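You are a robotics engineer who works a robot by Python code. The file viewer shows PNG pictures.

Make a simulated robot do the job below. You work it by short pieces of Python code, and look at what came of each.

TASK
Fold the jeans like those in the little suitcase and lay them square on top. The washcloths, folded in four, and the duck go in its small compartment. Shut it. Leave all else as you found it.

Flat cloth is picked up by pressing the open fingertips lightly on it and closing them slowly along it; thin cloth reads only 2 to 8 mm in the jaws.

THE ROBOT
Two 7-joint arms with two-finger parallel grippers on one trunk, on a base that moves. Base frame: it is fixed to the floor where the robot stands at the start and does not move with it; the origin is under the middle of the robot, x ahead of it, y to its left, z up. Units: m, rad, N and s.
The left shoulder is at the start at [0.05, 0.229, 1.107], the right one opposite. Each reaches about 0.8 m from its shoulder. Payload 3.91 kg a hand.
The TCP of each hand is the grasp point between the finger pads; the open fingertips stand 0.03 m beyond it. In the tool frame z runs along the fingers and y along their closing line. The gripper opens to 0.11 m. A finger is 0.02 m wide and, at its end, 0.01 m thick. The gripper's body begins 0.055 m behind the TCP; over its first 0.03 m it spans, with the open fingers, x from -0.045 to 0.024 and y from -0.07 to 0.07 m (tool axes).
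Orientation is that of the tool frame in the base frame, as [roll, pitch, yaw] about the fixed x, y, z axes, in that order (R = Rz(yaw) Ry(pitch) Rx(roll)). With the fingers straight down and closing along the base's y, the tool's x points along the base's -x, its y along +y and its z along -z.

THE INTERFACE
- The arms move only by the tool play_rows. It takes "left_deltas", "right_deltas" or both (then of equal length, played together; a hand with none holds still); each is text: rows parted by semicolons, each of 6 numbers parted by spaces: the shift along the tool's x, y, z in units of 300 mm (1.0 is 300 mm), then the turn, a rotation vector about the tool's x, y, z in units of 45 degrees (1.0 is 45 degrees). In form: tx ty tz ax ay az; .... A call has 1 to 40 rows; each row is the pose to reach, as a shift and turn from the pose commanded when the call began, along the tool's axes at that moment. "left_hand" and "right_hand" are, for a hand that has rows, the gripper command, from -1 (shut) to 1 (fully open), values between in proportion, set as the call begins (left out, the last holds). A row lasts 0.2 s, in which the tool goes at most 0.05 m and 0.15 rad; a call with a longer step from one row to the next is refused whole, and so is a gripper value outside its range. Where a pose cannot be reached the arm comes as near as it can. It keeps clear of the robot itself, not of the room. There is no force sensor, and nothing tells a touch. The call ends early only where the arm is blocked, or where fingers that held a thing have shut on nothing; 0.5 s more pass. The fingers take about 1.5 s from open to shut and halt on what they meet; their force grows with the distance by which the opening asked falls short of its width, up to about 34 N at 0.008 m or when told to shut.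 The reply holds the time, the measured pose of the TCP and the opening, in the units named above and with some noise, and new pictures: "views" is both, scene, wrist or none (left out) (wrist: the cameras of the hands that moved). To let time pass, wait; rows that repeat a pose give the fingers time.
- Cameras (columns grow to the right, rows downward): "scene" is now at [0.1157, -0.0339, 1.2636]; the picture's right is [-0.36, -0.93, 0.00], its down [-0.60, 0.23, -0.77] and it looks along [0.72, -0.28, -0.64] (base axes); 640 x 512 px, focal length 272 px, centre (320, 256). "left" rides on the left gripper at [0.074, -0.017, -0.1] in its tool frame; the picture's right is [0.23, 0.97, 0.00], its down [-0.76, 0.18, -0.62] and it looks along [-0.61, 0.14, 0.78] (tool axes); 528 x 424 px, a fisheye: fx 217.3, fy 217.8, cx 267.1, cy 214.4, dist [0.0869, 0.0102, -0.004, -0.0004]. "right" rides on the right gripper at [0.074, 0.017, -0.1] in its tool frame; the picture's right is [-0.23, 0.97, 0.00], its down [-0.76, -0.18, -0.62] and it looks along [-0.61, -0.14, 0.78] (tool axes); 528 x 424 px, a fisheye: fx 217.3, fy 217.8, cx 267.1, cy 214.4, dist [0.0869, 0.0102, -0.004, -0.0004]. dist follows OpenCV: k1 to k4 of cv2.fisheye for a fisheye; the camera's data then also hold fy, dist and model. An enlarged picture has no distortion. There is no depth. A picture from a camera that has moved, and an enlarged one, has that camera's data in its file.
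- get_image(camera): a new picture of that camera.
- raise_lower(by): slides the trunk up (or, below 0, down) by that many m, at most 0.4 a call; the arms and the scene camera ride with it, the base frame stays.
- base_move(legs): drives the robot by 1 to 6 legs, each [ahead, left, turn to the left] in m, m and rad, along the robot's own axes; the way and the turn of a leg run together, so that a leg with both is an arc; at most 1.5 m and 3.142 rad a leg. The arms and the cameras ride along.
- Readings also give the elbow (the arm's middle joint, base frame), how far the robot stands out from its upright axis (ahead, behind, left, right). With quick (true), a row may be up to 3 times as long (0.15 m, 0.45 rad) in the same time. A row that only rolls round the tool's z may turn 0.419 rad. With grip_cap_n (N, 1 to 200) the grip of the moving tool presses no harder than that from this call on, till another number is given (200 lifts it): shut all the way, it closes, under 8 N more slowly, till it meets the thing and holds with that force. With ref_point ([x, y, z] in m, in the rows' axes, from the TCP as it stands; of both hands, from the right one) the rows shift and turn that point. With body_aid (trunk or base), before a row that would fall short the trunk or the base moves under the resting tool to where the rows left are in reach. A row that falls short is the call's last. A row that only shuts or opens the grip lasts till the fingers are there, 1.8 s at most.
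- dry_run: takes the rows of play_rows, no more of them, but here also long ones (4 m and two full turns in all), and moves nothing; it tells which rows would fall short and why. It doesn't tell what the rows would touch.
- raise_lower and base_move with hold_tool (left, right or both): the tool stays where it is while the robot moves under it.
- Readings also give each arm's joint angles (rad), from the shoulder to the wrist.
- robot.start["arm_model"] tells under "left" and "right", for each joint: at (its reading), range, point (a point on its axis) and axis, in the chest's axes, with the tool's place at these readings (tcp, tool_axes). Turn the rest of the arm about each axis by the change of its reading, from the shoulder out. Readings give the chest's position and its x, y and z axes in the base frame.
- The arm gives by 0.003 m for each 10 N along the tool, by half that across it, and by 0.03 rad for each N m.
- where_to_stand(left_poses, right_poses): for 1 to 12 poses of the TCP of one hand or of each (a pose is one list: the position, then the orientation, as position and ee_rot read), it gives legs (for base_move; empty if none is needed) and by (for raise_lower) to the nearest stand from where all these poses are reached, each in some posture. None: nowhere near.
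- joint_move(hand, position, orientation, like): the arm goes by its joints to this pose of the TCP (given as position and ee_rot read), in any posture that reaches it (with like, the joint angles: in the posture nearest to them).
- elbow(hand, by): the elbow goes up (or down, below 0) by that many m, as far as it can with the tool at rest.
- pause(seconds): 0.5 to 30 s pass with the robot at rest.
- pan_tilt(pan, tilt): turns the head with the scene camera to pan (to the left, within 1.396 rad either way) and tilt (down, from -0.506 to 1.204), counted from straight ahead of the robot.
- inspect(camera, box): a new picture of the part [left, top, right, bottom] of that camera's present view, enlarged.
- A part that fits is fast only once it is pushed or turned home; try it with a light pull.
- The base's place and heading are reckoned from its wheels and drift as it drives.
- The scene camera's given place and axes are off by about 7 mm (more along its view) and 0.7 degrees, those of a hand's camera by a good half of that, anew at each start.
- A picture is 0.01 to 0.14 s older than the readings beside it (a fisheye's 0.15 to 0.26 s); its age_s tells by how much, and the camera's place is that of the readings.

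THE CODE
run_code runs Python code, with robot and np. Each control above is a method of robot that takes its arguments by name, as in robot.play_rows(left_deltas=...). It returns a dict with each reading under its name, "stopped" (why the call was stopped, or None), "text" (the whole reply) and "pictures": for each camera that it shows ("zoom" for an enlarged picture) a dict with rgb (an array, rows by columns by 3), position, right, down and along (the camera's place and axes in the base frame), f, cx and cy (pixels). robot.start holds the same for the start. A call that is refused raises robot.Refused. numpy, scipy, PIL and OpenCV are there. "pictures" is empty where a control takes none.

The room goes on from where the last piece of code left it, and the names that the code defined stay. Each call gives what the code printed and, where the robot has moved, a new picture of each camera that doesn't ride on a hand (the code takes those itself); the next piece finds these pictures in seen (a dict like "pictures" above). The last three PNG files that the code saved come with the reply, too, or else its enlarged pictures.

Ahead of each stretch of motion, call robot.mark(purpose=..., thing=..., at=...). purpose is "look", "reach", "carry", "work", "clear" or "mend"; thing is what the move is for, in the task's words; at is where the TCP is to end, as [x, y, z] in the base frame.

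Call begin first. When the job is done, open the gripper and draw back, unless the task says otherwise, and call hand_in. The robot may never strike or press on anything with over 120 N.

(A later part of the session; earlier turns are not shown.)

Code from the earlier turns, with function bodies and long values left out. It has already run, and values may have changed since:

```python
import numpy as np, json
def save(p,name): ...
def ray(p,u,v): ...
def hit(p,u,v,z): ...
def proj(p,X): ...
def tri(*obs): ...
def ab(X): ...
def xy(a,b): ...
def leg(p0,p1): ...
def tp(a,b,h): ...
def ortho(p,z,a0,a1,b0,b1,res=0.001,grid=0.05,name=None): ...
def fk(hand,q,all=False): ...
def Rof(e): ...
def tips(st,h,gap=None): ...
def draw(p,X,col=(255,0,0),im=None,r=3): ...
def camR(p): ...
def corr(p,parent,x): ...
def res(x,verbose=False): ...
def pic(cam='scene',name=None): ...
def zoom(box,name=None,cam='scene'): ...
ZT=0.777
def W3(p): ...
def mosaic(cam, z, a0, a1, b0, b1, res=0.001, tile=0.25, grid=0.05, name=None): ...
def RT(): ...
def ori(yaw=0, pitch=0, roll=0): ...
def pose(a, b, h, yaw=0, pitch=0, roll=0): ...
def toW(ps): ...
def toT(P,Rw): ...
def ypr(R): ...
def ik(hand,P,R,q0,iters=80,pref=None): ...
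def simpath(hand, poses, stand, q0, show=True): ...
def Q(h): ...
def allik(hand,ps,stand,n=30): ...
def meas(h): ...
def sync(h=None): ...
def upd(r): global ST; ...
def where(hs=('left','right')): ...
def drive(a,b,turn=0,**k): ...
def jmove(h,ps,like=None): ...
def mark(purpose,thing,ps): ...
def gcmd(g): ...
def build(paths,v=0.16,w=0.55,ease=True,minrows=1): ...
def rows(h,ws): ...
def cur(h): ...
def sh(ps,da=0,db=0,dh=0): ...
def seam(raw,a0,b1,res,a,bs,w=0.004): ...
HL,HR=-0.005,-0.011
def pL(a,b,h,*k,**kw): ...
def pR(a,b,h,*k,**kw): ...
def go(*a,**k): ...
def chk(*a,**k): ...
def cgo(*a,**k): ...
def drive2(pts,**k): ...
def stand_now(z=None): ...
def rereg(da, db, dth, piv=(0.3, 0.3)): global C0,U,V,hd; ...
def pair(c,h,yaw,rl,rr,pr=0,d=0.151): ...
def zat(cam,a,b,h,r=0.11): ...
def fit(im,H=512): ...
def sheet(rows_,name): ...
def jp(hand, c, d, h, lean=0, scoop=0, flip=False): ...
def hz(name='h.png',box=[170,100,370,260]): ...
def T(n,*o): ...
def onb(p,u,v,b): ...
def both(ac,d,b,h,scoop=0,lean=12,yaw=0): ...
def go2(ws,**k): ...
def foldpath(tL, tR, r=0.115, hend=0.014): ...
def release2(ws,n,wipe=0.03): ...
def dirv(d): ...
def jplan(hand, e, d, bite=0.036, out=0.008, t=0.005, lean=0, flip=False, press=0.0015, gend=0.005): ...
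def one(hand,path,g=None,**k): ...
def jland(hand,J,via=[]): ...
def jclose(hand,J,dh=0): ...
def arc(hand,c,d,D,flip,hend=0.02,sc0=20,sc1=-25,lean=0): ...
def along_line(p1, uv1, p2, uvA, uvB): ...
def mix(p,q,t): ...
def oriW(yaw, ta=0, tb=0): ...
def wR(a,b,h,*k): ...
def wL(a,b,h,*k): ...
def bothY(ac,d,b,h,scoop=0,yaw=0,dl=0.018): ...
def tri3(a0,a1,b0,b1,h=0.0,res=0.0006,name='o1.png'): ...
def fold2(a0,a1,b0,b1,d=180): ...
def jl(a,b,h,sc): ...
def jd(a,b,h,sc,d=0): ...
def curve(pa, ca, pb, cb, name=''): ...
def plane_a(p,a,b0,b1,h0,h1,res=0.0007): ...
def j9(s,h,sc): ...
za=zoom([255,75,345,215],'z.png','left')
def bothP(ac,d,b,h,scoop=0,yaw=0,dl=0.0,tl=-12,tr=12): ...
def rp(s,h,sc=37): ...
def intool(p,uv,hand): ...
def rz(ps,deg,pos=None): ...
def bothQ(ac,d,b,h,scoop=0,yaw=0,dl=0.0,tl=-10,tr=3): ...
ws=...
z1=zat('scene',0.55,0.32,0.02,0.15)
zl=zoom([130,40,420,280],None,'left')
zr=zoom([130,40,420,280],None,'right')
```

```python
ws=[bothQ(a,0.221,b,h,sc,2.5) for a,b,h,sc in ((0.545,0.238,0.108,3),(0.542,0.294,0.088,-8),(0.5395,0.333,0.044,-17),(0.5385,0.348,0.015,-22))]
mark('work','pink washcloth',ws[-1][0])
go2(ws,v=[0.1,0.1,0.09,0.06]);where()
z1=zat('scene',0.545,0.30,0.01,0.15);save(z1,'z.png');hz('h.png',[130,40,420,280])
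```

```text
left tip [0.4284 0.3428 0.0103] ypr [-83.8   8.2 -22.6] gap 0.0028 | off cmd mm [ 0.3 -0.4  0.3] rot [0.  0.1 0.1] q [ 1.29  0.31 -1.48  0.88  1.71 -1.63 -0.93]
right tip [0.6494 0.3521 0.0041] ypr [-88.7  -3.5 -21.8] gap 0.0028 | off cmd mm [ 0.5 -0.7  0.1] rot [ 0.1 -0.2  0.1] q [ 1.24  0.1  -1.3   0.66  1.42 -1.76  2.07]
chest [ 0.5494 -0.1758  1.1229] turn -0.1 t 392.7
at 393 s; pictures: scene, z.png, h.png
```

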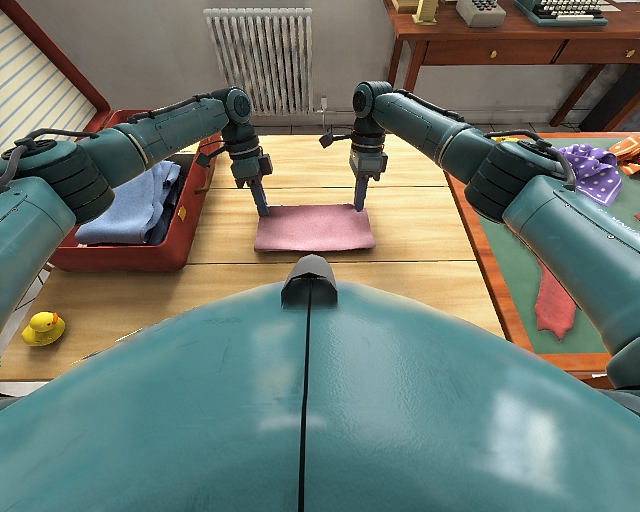

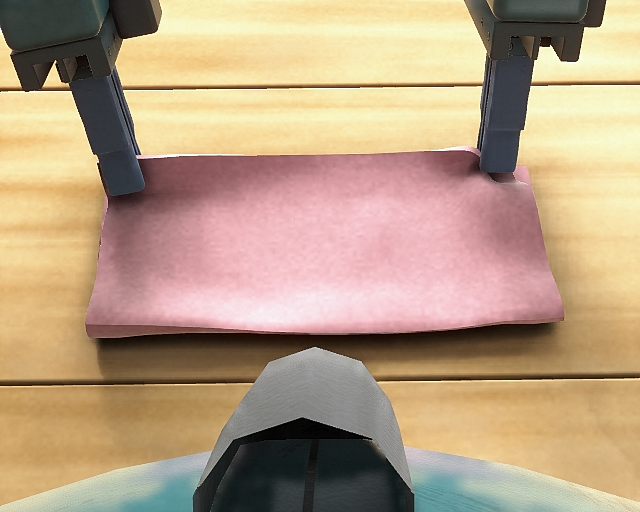

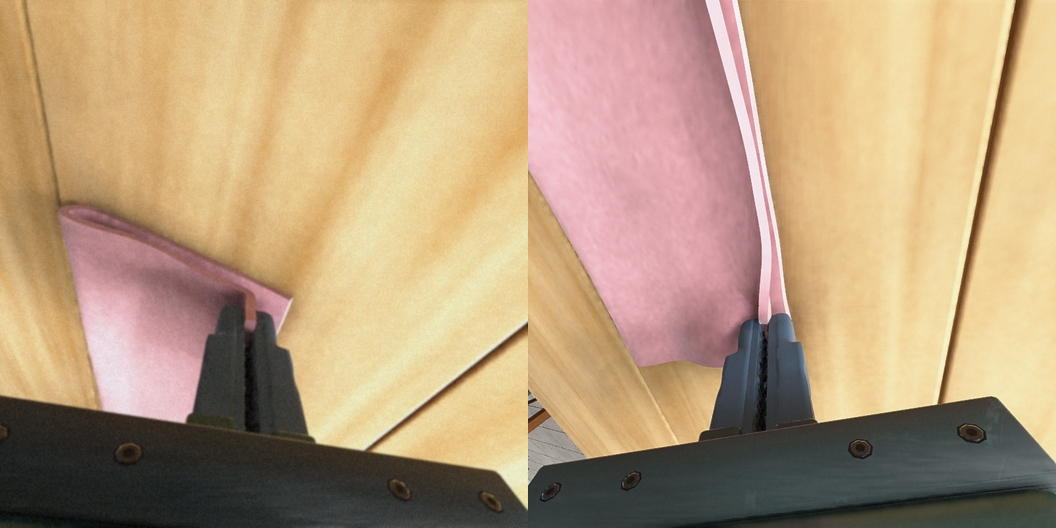

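```python
w0=ws[-1];nn=dirv(92.5)
def both_sh(w,s,dh): return tuple(sh(p,da=nn[0]*s,db=nn[1]*s,dh=dh) for p in w)
w1=bothQ(0.5385,0.221,0.348,0.015,-12,2.5)
for h_,i in (('left',0),('right',1)): simpath(h_,[both_sh(w0,0.0,0.006)[i],both_sh(w1,0.04,0.004)[i]],stand_now(),Q(h_))
```

```text
l [0.4281 0.3432 0.016 ] [-84.   8. -23.] err 0.0000 [ 1.3   0.31 -1.47  0.88  1.72 -1.64 -0.93] elb [0.25 0.17 0.27]
l [0.4264 0.3831 0.014 ] [-85.   9. -13.] err 0.0000 [ 1.32  0.31 -1.48  0.87  1.64 -1.51 -0.97] elb [0.25 0.17 0.27]
r [0.6489 0.3528 0.01  ] [-89.  -4. -22.] err 0.0000 [ 1.25  0.12 -1.3   0.68  1.44 -1.77  2.08] elb [0.8  0.17 0.25]
r [0.6472 0.3928 0.008 ] [-88.  -3. -12.] err 0.0000 [ 1.28  0.11 -1.32  0.66  1.37 -1.62  2.06] elb [0.79 0.17 0.26]
at 393 s; pictures: none, as the robot has not moved
```

```python
a1=both_sh(w0,0.013,0.003);a2=both_sh(w1,0.04,0.002);a3=both_sh(w1,0.048,0.04)
mark('clear','pink washcloth',a3[0])
go2([a1],gl=0.03,gr=0.03,v=0.03)
go2([a2,a3,(pL(0.50,0.36,0.12,-45,0,0),wR(0.76,0.36,0.13,-70,0,0))],v=[0.06,0.1,0.14]);where()
z1=zat('scene',0.545,0.30,0.01,0.15);save(z1,'z.png');zr=zat('right',0.63,0.31,0.0,0.08);save(zr,'z2.png')
```

```text
left tip [0.5002 0.3605 0.1154] ypr [-44.9   0.2   0.1] gap 0.0298 | off cmd mm [0.2 0.5 0.4] rot [ 0.2 -0.1  0.1] q [ 1.53  0.27 -1.53  1.26  1.52 -1.58  0.21]
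right tip [0.7606 0.3593 0.1185] ypr [-69.9   0.2   0.1] gap 0.0298 | off cmd mm [ 0.6 -0.7 -0.5] rot [ 0.1 -0.1  0.1] q [ 1.37  0.64 -1.28  1.44  1.38 -1.72  1.98]
chest [ 0.5495 -0.1755  1.1222] turn -0.1 t 396.8
at 397 s; pictures: scene, z.png, z2.png
```

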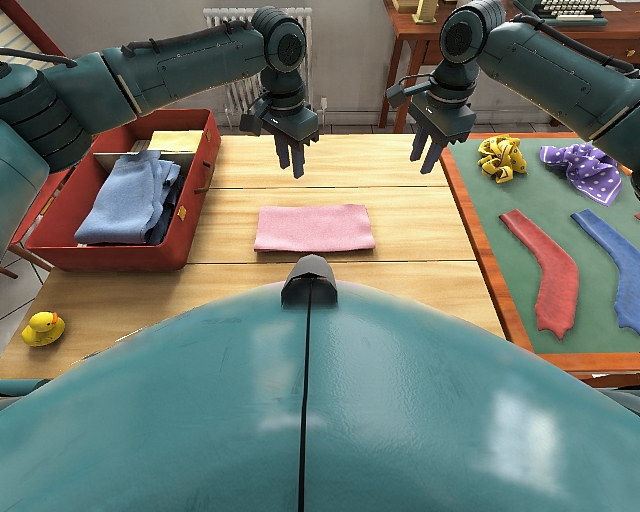

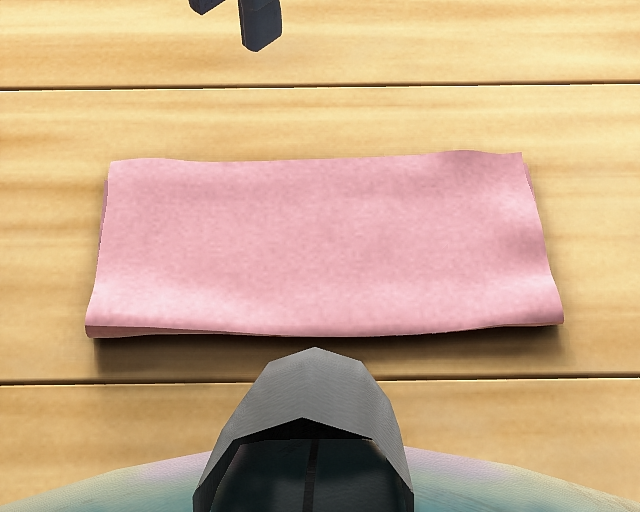

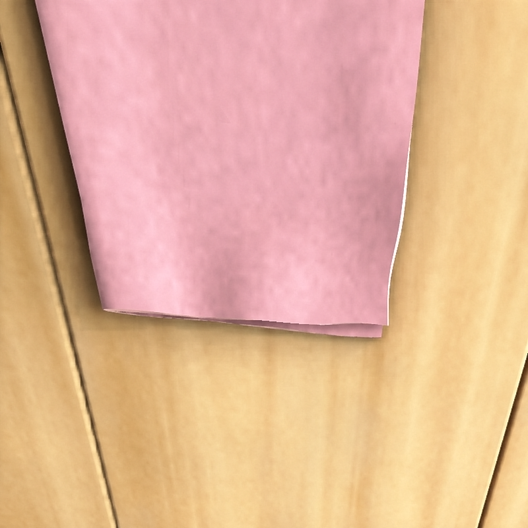

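```python
for n_,uv,h in (('far-left',(110,162),0.002),('near-left',(86,330),0.006),('far-right',(523,153),0.002),('near-right',(563,320),0.006)): print(n_,ab(hit(z1,*uv,ZT+h)))
print(ab(hit(zr,381,337,ZT-0.008)),ab(hit(zr,104,310,ZT-0.002)))
pl=pic('left');zl=zat('left',0.55,0.30,0.0,0.14);save(zl,'z.png')
```

```text
far-left [0.4156 0.3695 0.779 ]
near-left [0.4164 0.2436 0.783 ]
far-right [0.6682 0.3739 0.779 ]
near-right [0.6764 0.2468 0.783 ]
[0.6752 0.3617 0.769 ] [0.6816 0.2366 0.775 ]
at 397 s; pictures: z.png
```

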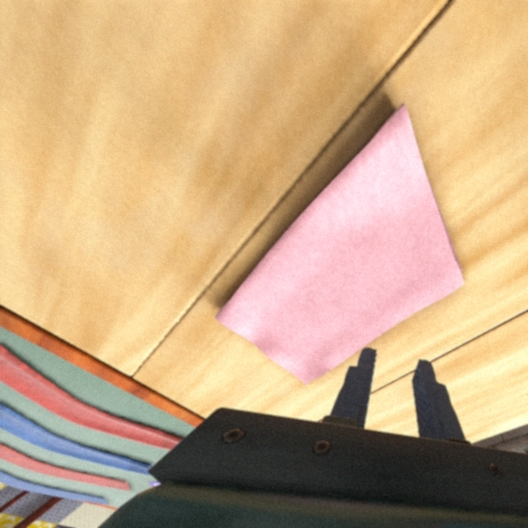

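```python
for n_,uv,us in (('far-left',(463,283),(110,162)),('near-left',(405,103),(86,330)),('far-right',(307,383),(523,153)),('near-right',(216,317),(563,320))): T(n_,(zl,*uv),(z1,*us));print('   ',ab(hit(zl,*uv,ZT+0.002)))
J=jplan('left',(0.675,0.309),182.5,bite=0.034,out=0.008,t=0.006)
F=fold2(0.642,0.416+0.028,0.308,0.305,182)
o=simpath('left',[pL(0.6,0.33,0.08,-15)]+[j[1] for j in J]+F,stand_now(),Q('left'))
```

```text
far-left [0.4171 0.3663 0.0055] [0.0006, 0.0006]
    [0.417  0.3673 0.779 ]
near-left [0.4178 0.2396 0.0118] [0.0003, 0.0003]
    [0.4155 0.2369 0.779 ]
far-right [0.6666 0.3696 0.0051] [0.0013, 0.0013]
    [0.6678 0.3695 0.779 ]
near-right [0.6763 0.245  0.0104] [0.0013, 0.0013]
    [0.6857 0.2433 0.779 ]
l [0.6   0.33  0.075] [-15.   0.   0.] err 0.0000 [ 1.46  0.01 -1.57  1.13  1.47 -1.52  0.86] elb [0.34 0.18 0.31]
l [ 0.6619  0.3084 -0.0029] [2. 0. 7.] err 0.0001 [ 1.33 -0.31 -1.68  0.74  1.39 -1.49  1.14] elb [0.44 0.15 0.27]
l [ 0.6513  0.308  -0.0026] [ 3.  0. 12.] err 0.0001 [ 1.28 -0.36 -1.57  0.67  1.23 -1.6   1.1 ] elb [0.45 0.15 0.26]
l [ 0.6434  0.3076 -0.0012] [ 2.  0. 16.] err 0.0179 [ 1.27 -0.36 -1.57  0.62  1.19 -1.65  1.08] elb [0.45 0.15 0.26]
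l [0.6311 0.3078 0.0346] [ 2.  0. 12.] err 0.0000 [ 1.33 -0.24 -1.52  0.87  1.24 -1.7   1.15] elb [0.42 0.16 0.28]
l [0.5945 0.3073 0.0791] [2. 0. 2.] err 0.0000 [ 1.36  0.03 -1.41  1.25  1.31 -1.68  1.23] elb [0.33 0.18 0.28]
l [0.547  0.3066 0.097 ] [  2.   0. -12.] err 0.0000 [ 1.3   0.33 -1.3   1.53  1.38 -1.54  1.19] elb [0.24 0.16 0.27]
l [0.4915 0.3057 0.0821] [  2.   0. -28.] err 0.0000 [ 1.12  0.62 -1.18  1.68  1.49 -1.31  0.98] elb [0.16 0.12 0.24]
l [0.4569 0.3052 0.0495] [  2.   0. -40.] err 0.0000 [ 0.94  0.76 -1.09  1.65  1.65 -1.13  0.7 ] elb [0.12 0.07 0.21]
l [0.444  0.305  0.0207] [  2.   0. -48.] err 0.0000 [ 0.81  0.78 -1.03  1.56  1.79 -1.05  0.46] elb [0.11 0.05 0.19]
at 397 s; pictures: none, as the robot has not moved
```

```python
J=jplan('left',(0.675,0.306),183,bite=0.034,out=0.009,t=0.006)
J[1]=(J[1][0],jp('left',J[1][1][0][:2],183,J[1][1][0][2]-HL,0,10))
J[2]=(J[2][0],jp('left',J[2][1][0][:2],183,J[1][1][0][2]-HL+0.0005,0,11))
mark('reach','pink washcloth',J[0][1])
cgo([pL(0.61,0.325,0.07,-12),sh(J[0][1],dh=0.025),J[0][1]],[wR(0.83,0.32,0.16,-45,0,0),wR(0.88,0.29,0.18,-30,0,0),wR(0.88,0.29,0.18,-30,0,0)],gl=J[0][0],v=[0.15,0.11,0.04],w=0.68);where(['left'])
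one('left',[J[1][1]],J[1][0],v=0.04);where(['left'])
z2=zoom([190,90,350,250],'z2.png','left');zr=zat('right',0.65,0.31,0.0,0.06);save(zr,'z.png')
```

```text
left tip [ 0.6623  0.3055 -0.0013] ypr [ 3.1 -0.1  6.6] gap 0.0428 | off cmd mm [-0.1  0.1  1.6] rot [-0.1  0.2  0.1] q [ 1.34 -0.3  -1.69  0.76  1.4  -1.48  1.16]
chest [ 0.5496 -0.1758  1.1233] turn -0.1 t 399.4
left tip [ 0.6521  0.3049 -0.0012] ypr [2.9 0.3 9.8] gap 0.0196 | off cmd mm [0.5 0.1 1.4] rot [ 0.3 -0.2 -0.1] q [ 1.34 -0.31 -1.71  0.76  1.39 -1.52  1.16]
chest [ 0.5495 -0.1759  1.1233] turn -0.1 t 400.3
at 400 s; pictures: scene, z2.png, z.png
```

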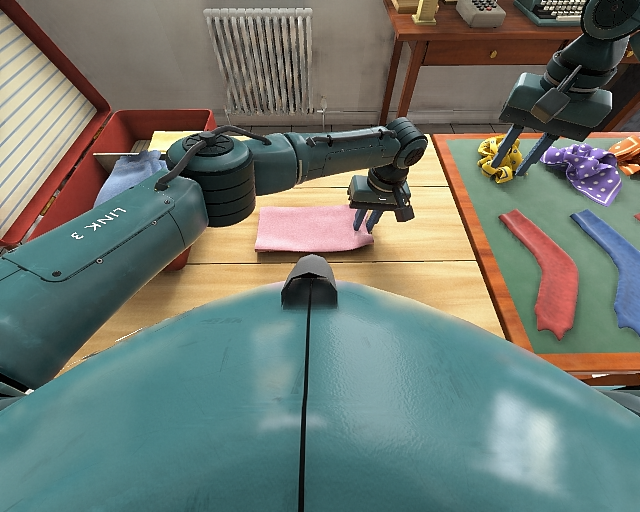

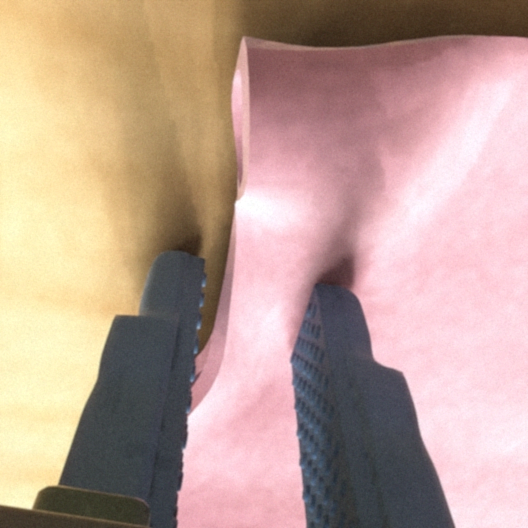

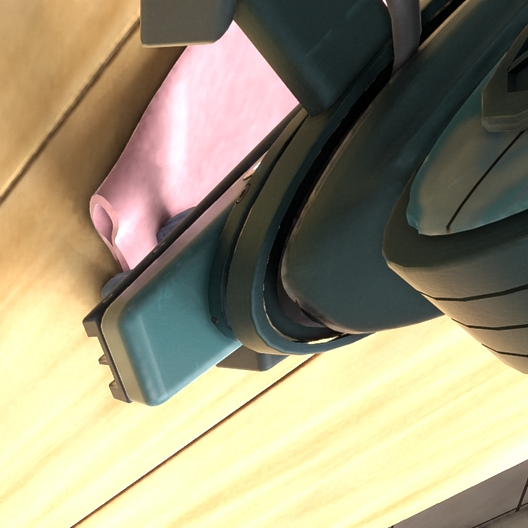

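```python
one('left',[J[2][1]],0.0,v=0.04,hold=2);where(['left'])
z2=zoom([190,90,350,250],'z2.png','left')
```

```text
left tip [0.6456 0.3046 0.0013] ypr [ 2.8  0.3 10.8] gap 0.0044 | off cmd mm [2.2 0.3 3.4] rot [ 0.3 -0.2 -0.2] q [ 1.35 -0.3  -1.71  0.78  1.39 -1.54  1.17]
chest [ 0.5495 -0.176   1.1233] turn -0.1 t 401.2
at 401 s; pictures: scene, z2.png
```

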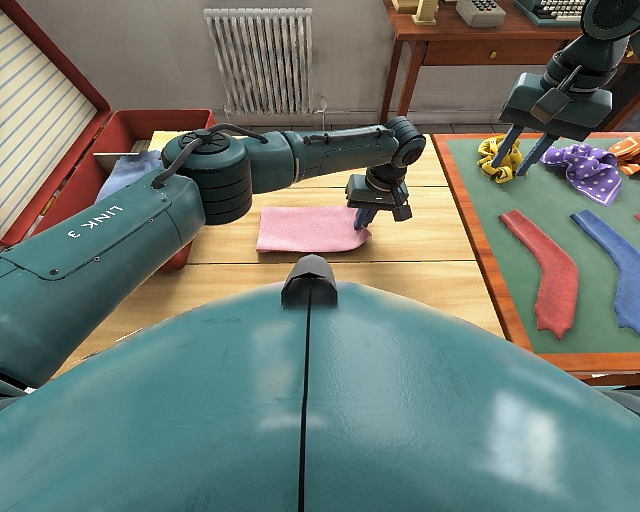

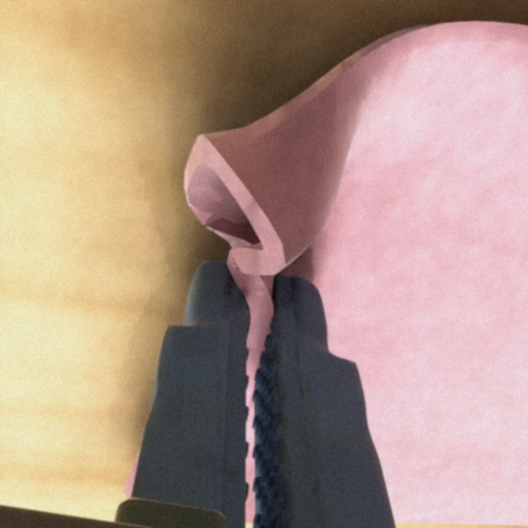

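```python
z1=zat('scene',0.545,0.30,0.01,0.15)
for n_,uv,h in (('far-left',(110,162),0.002),): pass
F=fold2(0.644,0.421+0.022,0.305,0.304,182)
mark('work','pink washcloth',F[-1])
one('left',F[:2],v=[0.06,0.09]);where(['left'])
z1=zat('scene',0.545,0.30,0.03,0.15);save(z1,'z.png');z2=zoom([150,30,400,260],'z2.png','left');zr=zat('right',0.60,0.31,0.04,0.09);save(zr,'z3.png')
```

```text
left tip [0.5952 0.3049 0.0813] ypr [2.  0.2 2. ] gap 0.0042 | off cmd mm [-0.5  0.1  0.9] rot [ 0.2 -0.   0. ] q [ 1.47  0.05 -1.57  1.27  1.46 -1.57  1.26]
chest [ 0.5495 -0.1756  1.1236] turn -0.1 t 403.0
at 403 s; pictures: scene, z.png, z2.png, z3.png
```

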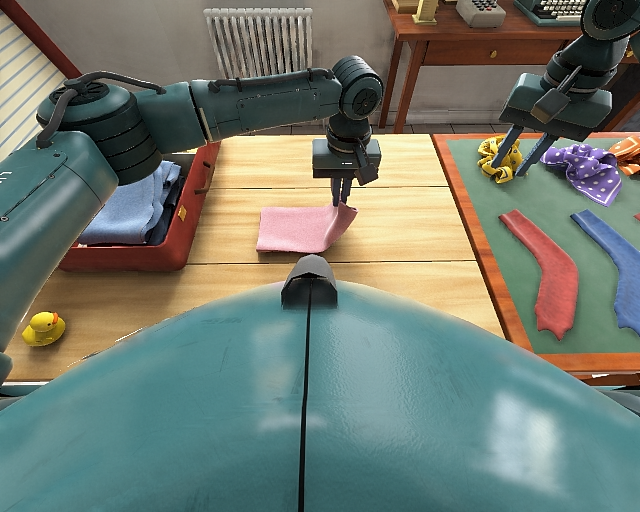

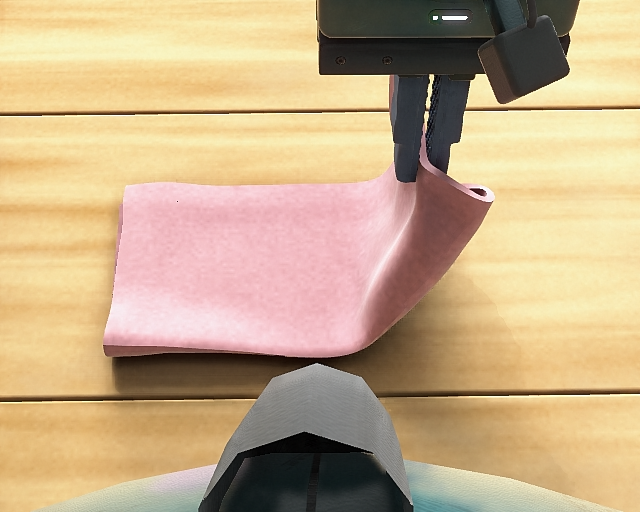

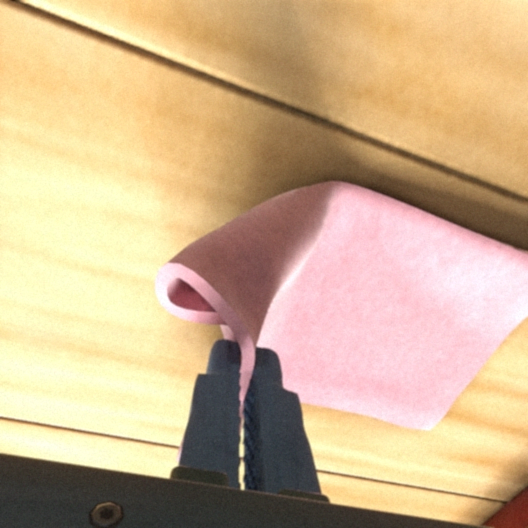

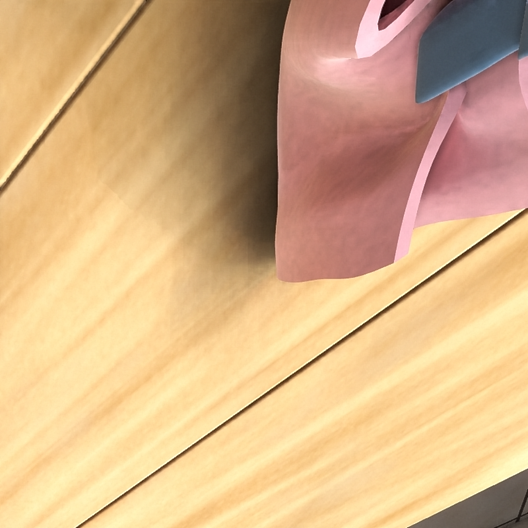

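```python
fl_=ab(hit(z1,124,186,ZT+0.004));nl_=ab(hit(z1,105,350,ZT+0.008));print(fl_,nl_)
aL=(fl_[0]+nl_[0])/2+0.001
F=fold2(0.644,aL+0.022,0.305,0.303,180)
one('left',F[2:],v=[0.1,0.1,0.08,0.06]);where(['left'])
z1=zat('scene',0.49,0.30,0.02,0.1);save(z1,'z.png');z2=zoom([140,30,400,270],'z2.png','left')
```

```text
[0.4198 0.3669 0.781 ] [0.4226 0.2408 0.785 ]
left tip [0.4438 0.3039 0.0213] ypr [  0.2   0.  -48. ] gap 0.0040 | off cmd mm [-0.4  0.9  0.3] rot [-0.   0.   0.2] q [ 0.92  0.82 -1.2   1.54  1.91 -0.98  0.39]
chest [ 0.5496 -0.1756  1.1234] turn -0.1 t 406.1
at 406 s; pictures: scene, z.png, z2.png
```

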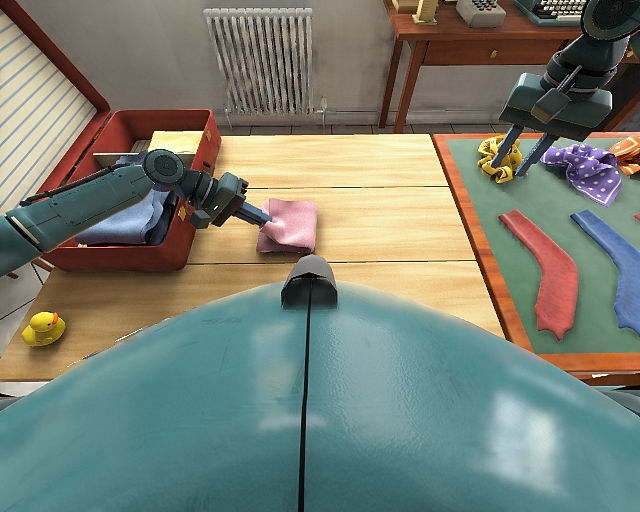

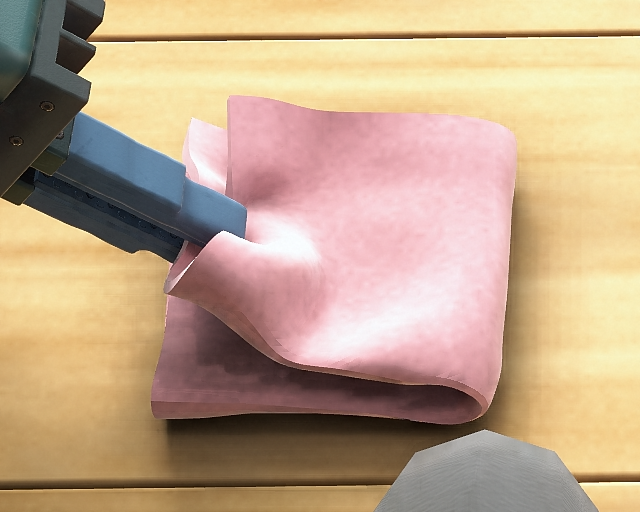

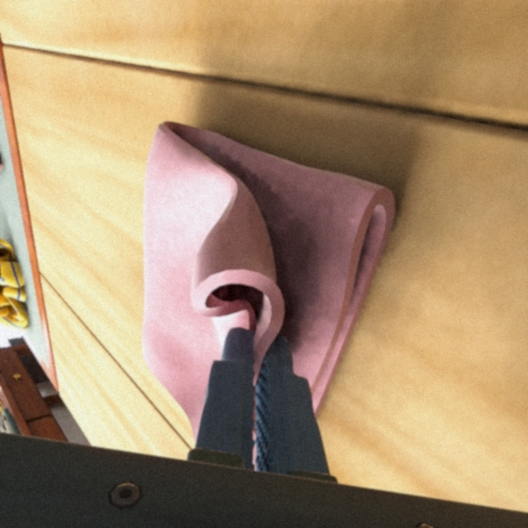

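```python
mark('clear','pink washcloth',jd(0.405,0.303,0.06,30))
one('left',[jd(0.455,0.303,0.037,48)],0.05,v=0.03)
z2=zoom([140,30,400,270],'z3.png','left')
one('left',[jd(0.424,0.303,0.040,47),jd(0.405,0.303,0.06,32)],v=0.07);where(['left'])
z1=zat('scene',0.49,0.30,0.02,0.1);save(z1,'z.png');zl=zat('left',0.475,0.305,0.01,0.085);save(zl,'z2.png')
```

```text
left tip [0.4043 0.3031 0.0605] ypr [  0.2   0.2 -32.1] gap 0.0504 | off cmd mm [-0.7  0.1  0.5] rot [ 0.2 -0.1  0.2] q [ 1.14  0.88 -1.29  1.67  1.72 -1.16  0.67]
chest [ 0.5495 -0.1756  1.123 ] turn -0.1 t 408.8
at 409 s; pictures: scene, z3.png, z.png, z2.png
```

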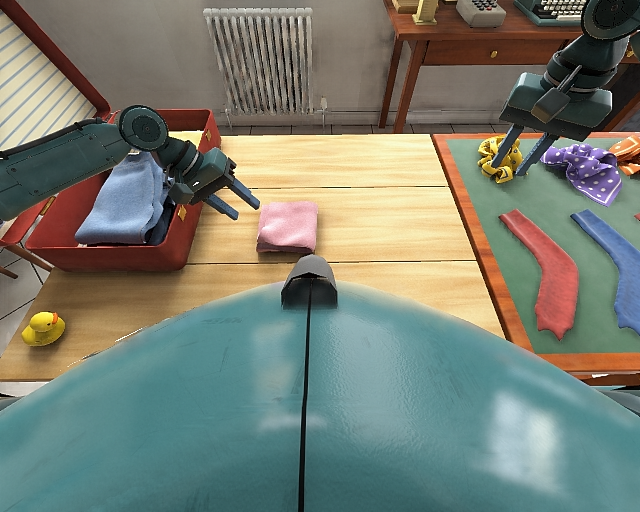

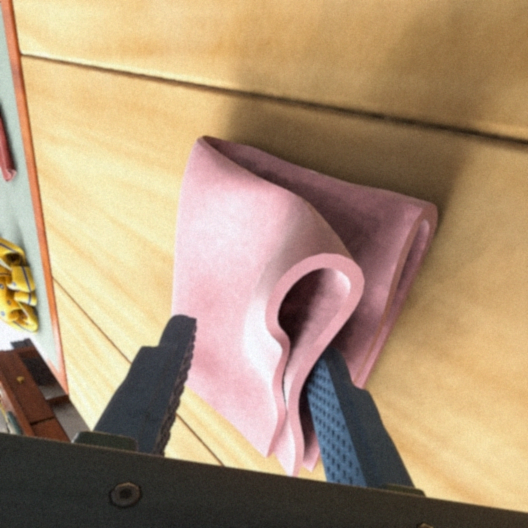

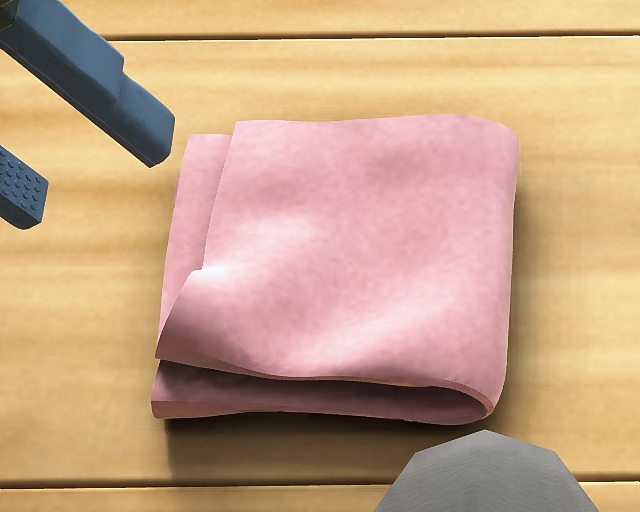

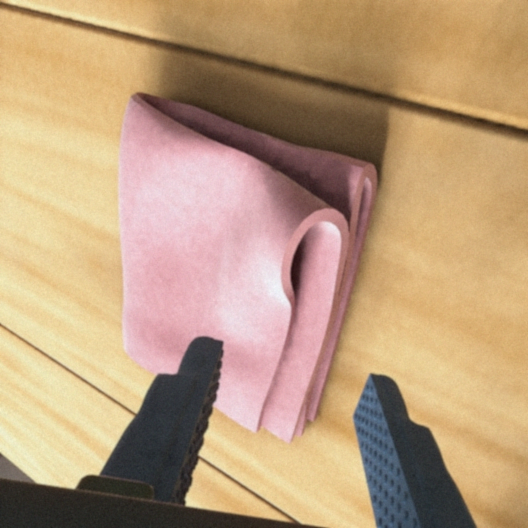

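```python
A=z1;B=zl
T('L1 far',(A,236,122),(B,257,431));T('L2 far',(A,189,135),(B,290,441));T('near low',(A,152,408),(B,373,166));T('near top',(A,156,357),(B,335,212));T('near right',(A,492,412),(B,135,95));T('far right',(A,515,130),(B,126,355))
print(ab(hit(B,316,420,ZT-0.004)),ab(hit(B,350,295,ZT-0.004)),ab(hit(B,377,185,ZT-0.002)))
```

```text
L1 far [0.4414 0.3744 0.0121] [0.0004, 0.0004]
L2 far [0.4217 0.3732 0.0061] [0.0005, 0.0005]
near low [0.421  0.2388 0.0084] [0.002, 0.002]
near top [0.4242 0.254  0.0203] [0.0002, 0.0002]
near right [0.5435 0.2379 0.0085] [0.0007, 0.0007]
far right [0.5527 0.3738 0.0107] [0.0023, 0.0023]
[0.4138 0.3574 0.773 ] [0.4172 0.2862 0.773 ] [0.4198 0.2429 0.775 ]
at 409 s; pictures: none, as the robot has not moved
```

```python
J=jplan('left',(0.419,0.308),0,bite=0.05,out=0.012,t=0.011,flip=True,press=0.002)
mark('reach','pink washcloth',J[0][1])
jland('left',J)
one('left',[J[1][1]],J[1][0],v=0.04);where(['left'])
z1=zat('scene',0.455,0.305,0.015,0.07);z2=zoom([190,90,340,260],None,'left');sheet([[z1,z2]],'z.png')
```

```text
left tip [0.4383 0.3087 0.002 ] ypr [-0.1  0.  -8.5] gap 0.0624 | off cmd mm [-0.   0.7  2.4] rot [-0.  -0.4 -0.1] q [ 1.25  0.59 -1.52  1.57  1.38 -1.32  0.98]
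chest [ 0.5495 -0.1759  1.1233] turn -0.1 t 410.6
left tip [0.4544 0.3089 0.0028] ypr [ -0.2   0.5 -14.6] gap 0.0296 | off cmd mm [0.4 0.9 2.6] rot [ 0.5 -0.2 -0.2] q [ 1.21  0.61 -1.48  1.58  1.42 -1.25  0.95]
chest [ 0.5496 -0.1758  1.1232] turn -0.1 t 411.6
at 412 s; pictures: scene, z.png
```

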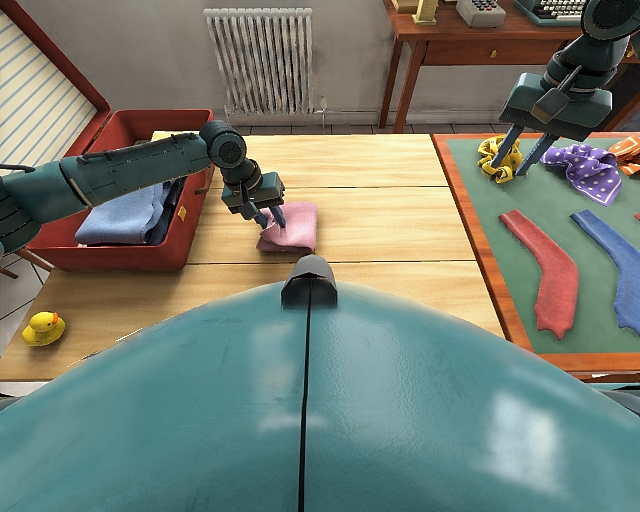

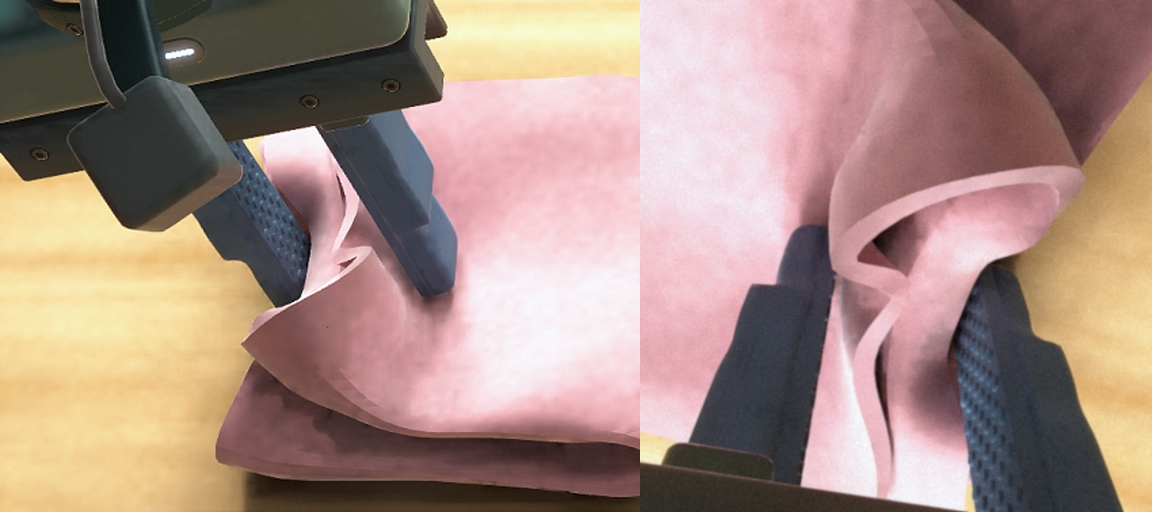

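```python
one('left',[J[2][1]],0.0,v=0.04,hold=2);where(['left'])
z1=zat('scene',0.465,0.305,0.015,0.07);z2=zoom([190,90,340,260],None,'left');sheet([[z1,z2]],'z.png')
```

```text
left tip [0.4659 0.309  0.0074] ypr [ -0.2   0.3 -18.3] gap 0.0134 | off cmd mm [-0.7  1.   4.2] rot [ 0.3  0.1 -0.2] q [ 1.19  0.61 -1.44  1.58  1.45 -1.22  0.92]
chest [ 0.5495 -0.1763  1.1232] turn -0.1 t 412.8
at 413 s; pictures: scene, z.png
```

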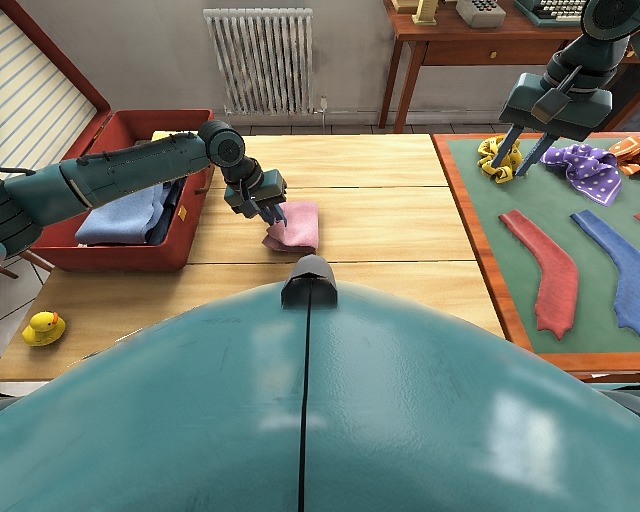

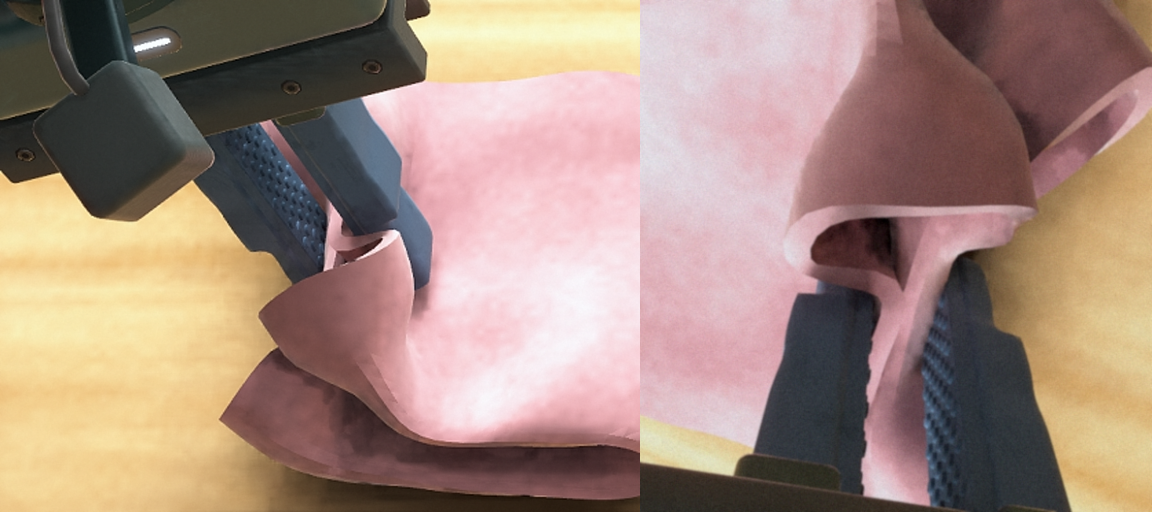

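```python
path=[jd(0.468,0.309,0.04,23,0),jd(0.468,0.325,0.10,30,20),jd(0.45,0.36,0.175,33,60)]
mark('carry','pink washcloth',jl(0.18,0.54,0.085,32))
one('left',path,v=[0.05,0.1,0.12]);where(['left'])
z1=zat('scene',0.46,0.38,0.135,0.09);z2=zoom([170,50,380,260],None,'left');sheet([[z1,z2]],'z.png')
```

```text
left tip [0.45   0.3605 0.1752] ypr [ 60.    0.1 -33.2] gap 0.0124 | off cmd mm [-0.   0.5  0.2] rot [ 0.2 -0.  -0. ] q [ 1.38  0.73 -1.29  1.9   1.14 -1.29  2.21]
chest [ 0.5494 -0.1755  1.1226] turn -0.1 t 416.1
at 416 s; pictures: scene, z.png
```

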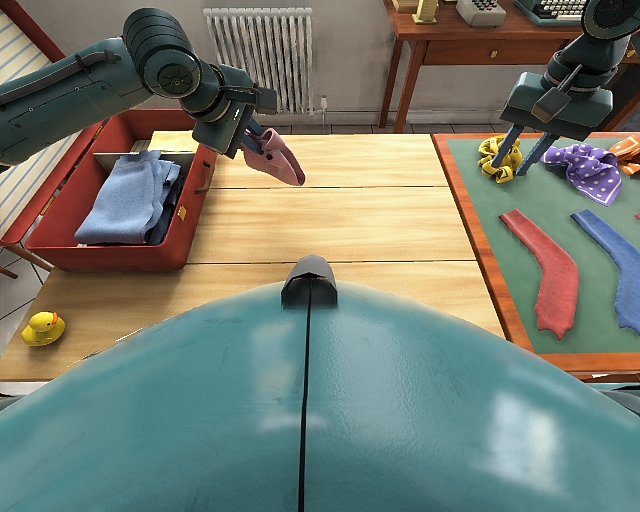

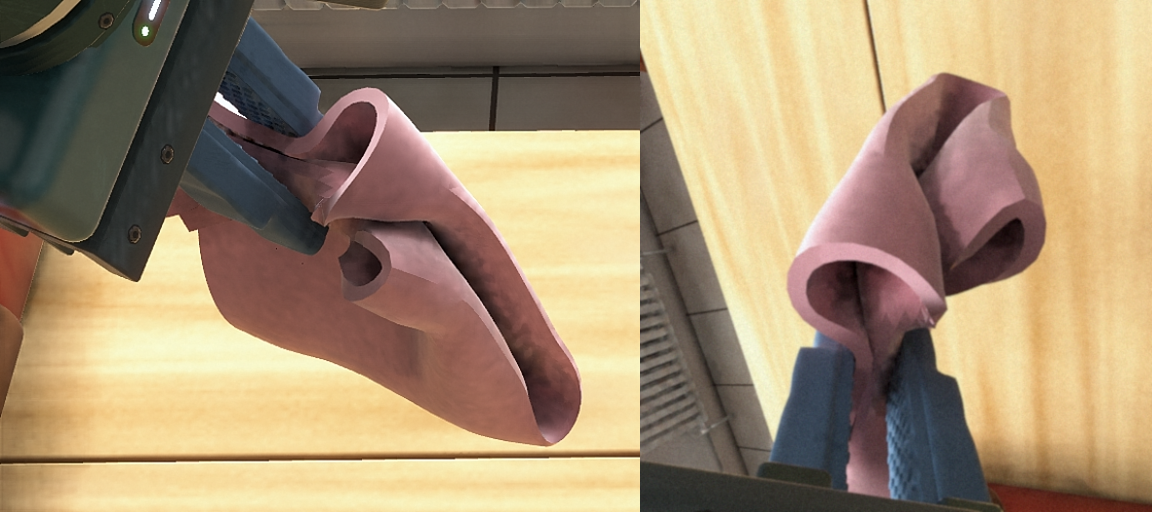

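```python
path=[jd(0.385,0.43,0.22,35,80),jl(0.275,0.52,0.23,38),jl(0.195,0.556,0.21,41),jl(0.178,0.565,0.175,42)]
one('left',path,v=[0.13,0.13,0.12,0.08]);where(['left'])
z1=zat('scene',0.19,0.58,0.11,0.09);z2=zoom([150,30,400,260],None,'left');save(z1,'z.png');save(z2,'z2.png')
```

```text
left tip [0.1782 0.565  0.1742] ypr [ 90.1   0.2 -41.9] gap 0.0122 | off cmd mm [ 0.2 -0.  -0.8] rot [-0.1  0.2  0.1] q [ 1.39  0.7  -1.2   0.95  1.14 -0.98  1.83]
chest [ 0.5494 -0.1755  1.1231] turn -0.1 t 420.2
at 420 s; pictures: scene, z.png, z2.png
```

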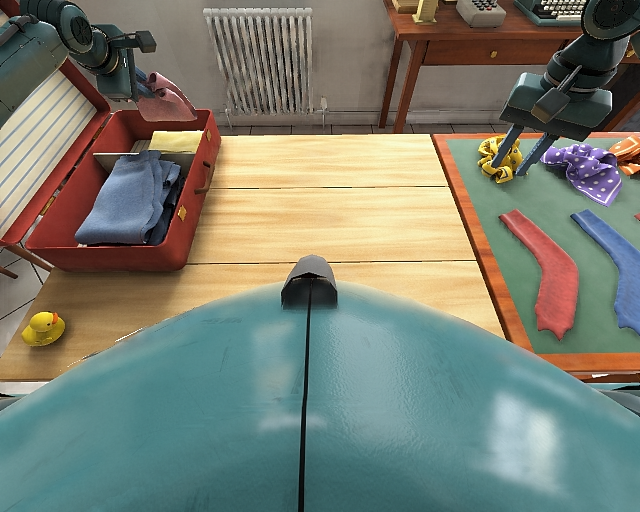

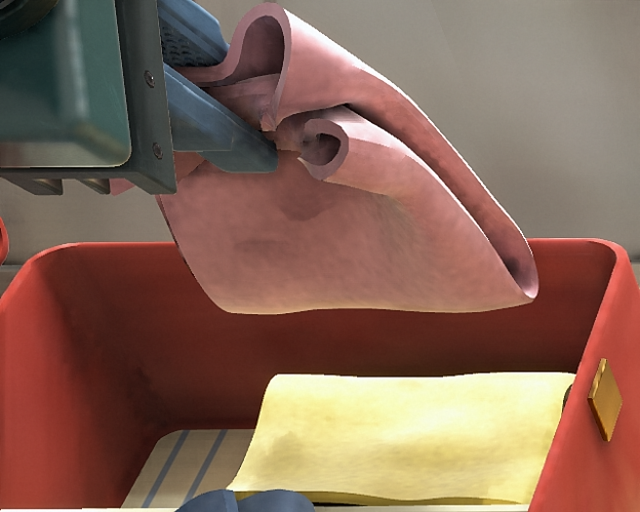

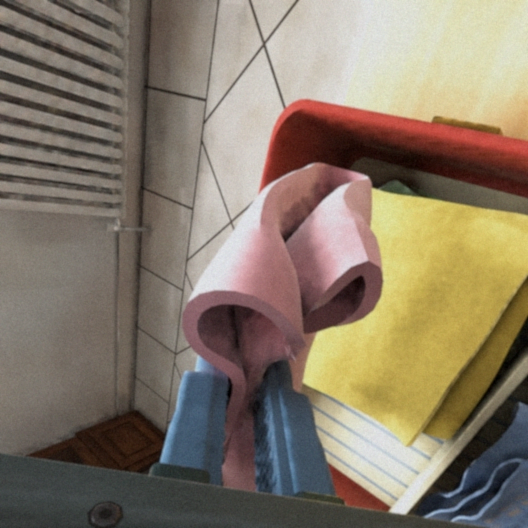

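```python
T('yellow near-left',(z1,226,489),(z2,408,445));T('yellow',(za,181,484),(z2,408,445));T('fold corner',(z1,530,298),(z2,345,170));T('fold corner',(z1,530,298),(z2,368,180))
for h in (0.07,0.09,0.11): print(h,ab(hit(z1,530,298,ZT+h))[:2],ab(hit(z1,225,310,ZT+h))[:2])
```

```text
yellow near-left [0.1345 0.4988 0.0696] [0.0042, 0.0042]
yellow [0.1214 0.4977 0.0563] [0.0008, 0.0008]
fold corner [0.2489 0.5889 0.0938] [0.0018, 0.0018]
fold corner [0.2508 0.5759 0.0992] [0.0021, 0.0021]
0.07 [0.2297 0.6273] [0.0998 0.6196]
0.09 [0.245  0.5935] [0.1213 0.5861]
0.11 [0.2604 0.5596] [0.1429 0.5526]
at 420 s; pictures: none, as the robot has not moved
```

```python
one('left',[jl(0.177,0.588,0.145,44),jl(0.177,0.585,0.125,44),jl(0.177,0.565,0.10,41),jl(0.177,0.543,0.081,36)],v=0.055);where(['left'])
z1=zat('scene',0.19,0.57,0.07,0.09);z2=zoom([150,30,400,260],None,'left');sheet([[z1,z2]],'z.png')
```

```text
left tip [0.177  0.5432 0.081 ] ypr [ 89.9   0.1 -36.1] gap 0.0122 | off cmd mm [-0.   0.2 -0. ] rot [ 0.1  0.1 -0.1] q [ 1.26  0.7  -1.24  0.93  1.16 -0.92  1.82]
chest [ 0.5495 -0.1755  1.1229] turn -0.1 t 423.3
at 423 s; pictures: scene, z.png
```

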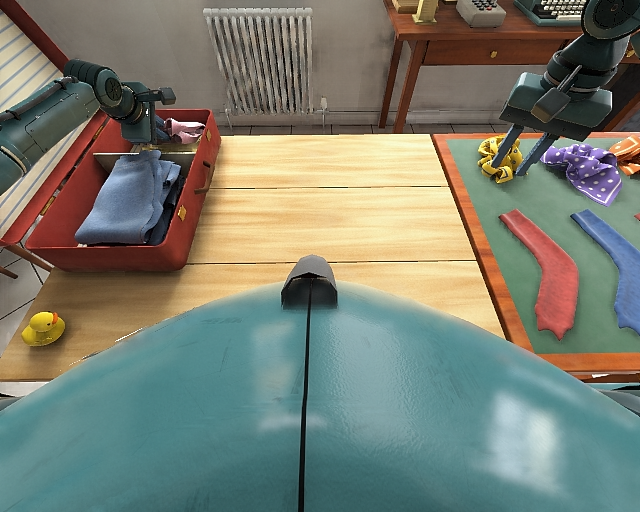

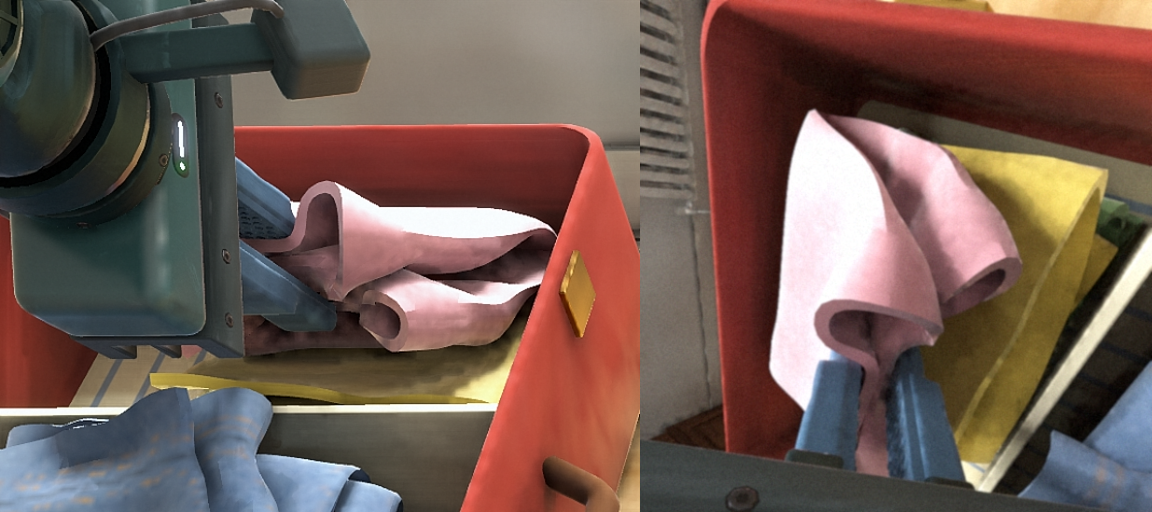

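```python
one('left',[jl(0.177,0.536,0.077,35)],v=0.04)
mark('clear','pink washcloth',jl(0.20,0.475,0.175,25))
one('left',[jl(0.177,0.545,0.084,35)],0.045,v=0.025)
one('left',[jl(0.177,0.525,0.104,33),jl(0.18,0.50,0.14,29),jl(0.195,0.48,0.175,25)],v=[0.05,0.08,0.12]);where(['left'])
z1=zat('scene',0.19,0.57,0.07,0.09);z2=zat('left',0.18,0.56,0.06,0.09);save(z1,'z.png');save(z2,'z2.png');pl=pic('left','l.png')
```

```text
left tip [0.1953 0.4798 0.1756] ypr [ 89.8  -0.2 -25. ] gap 0.0452 | off cmd mm [ 0.3 -0.2  0.6] rot [ 0.  -0.2 -0.2] q [ 1.44  0.81 -1.23  1.19  1.25 -1.35  1.92]
chest [ 0.5495 -0.1755  1.1229] turn -0.1 t 427.3
at 427 s; pictures: scene, z.png, z2.png, l.png
```

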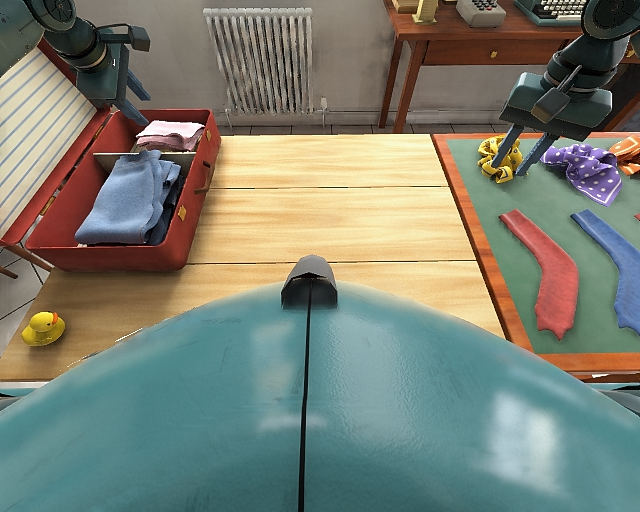

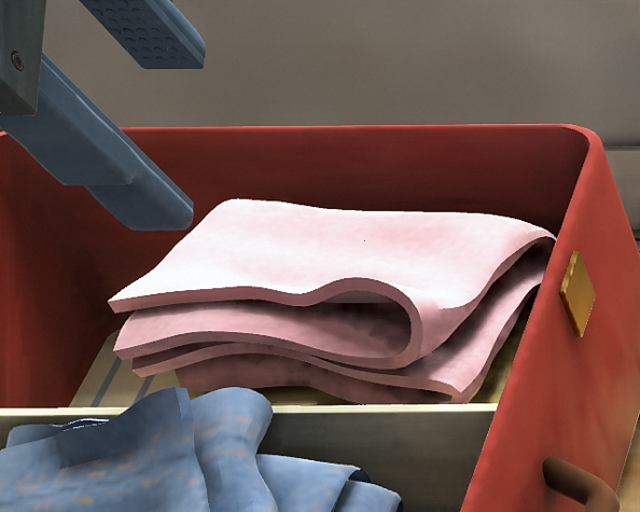

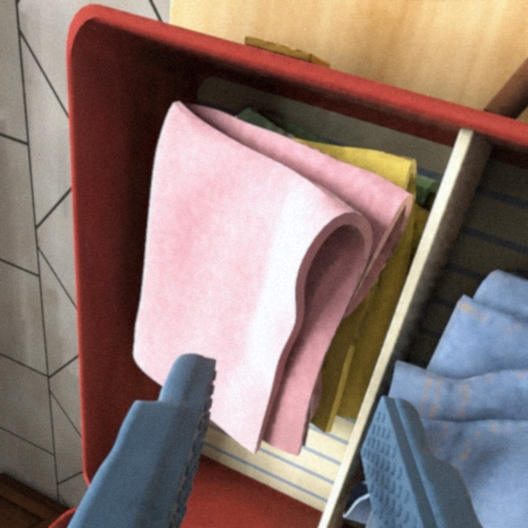

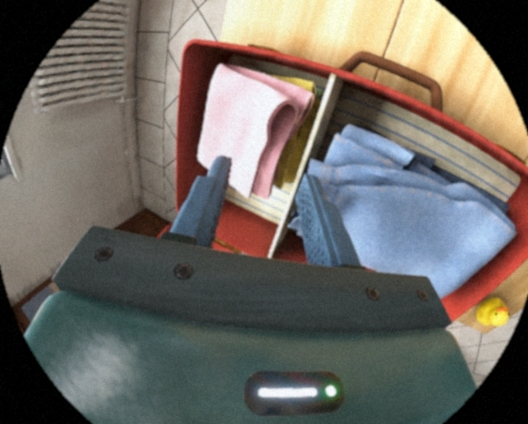

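```python
T('L1 left',(z1,108,300),(z2,255,450));T('L2 left',(z1,113,350),(z2,300,452));T('loop',(z1,415,305),(z2,350,215));T('far right',(z1,550,238),(z2,177,102));T('far left',(z1,230,200),(z2,135,352));T('low right',(z1,462,398),(z2,410,197))
zd=zat('scene',0.06,0.08,0.02,0.06);save(zd,'z.png');zd2=zoom([440,260,528,360],'z2.png','left');zs=zoom([0,20,230,290],'z3.png')
```

```text
L1 left [0.1156 0.5222 0.0892] [0.0002, 0.0002]
L2 left [0.123  0.499  0.0842] [0.0, 0.0]
loop [0.2378 0.5021 0.0991] [0.0015, 0.0015]
far right [0.2517 0.6067 0.06  ] [0.0002, 0.0002]
far left [0.1279 0.6141 0.0731] [0.0032, 0.0032]
low right [0.2463 0.4891 0.0694] [0.0013, 0.0013]
at 427 s; pictures: z.png, z2.png, z3.png
```

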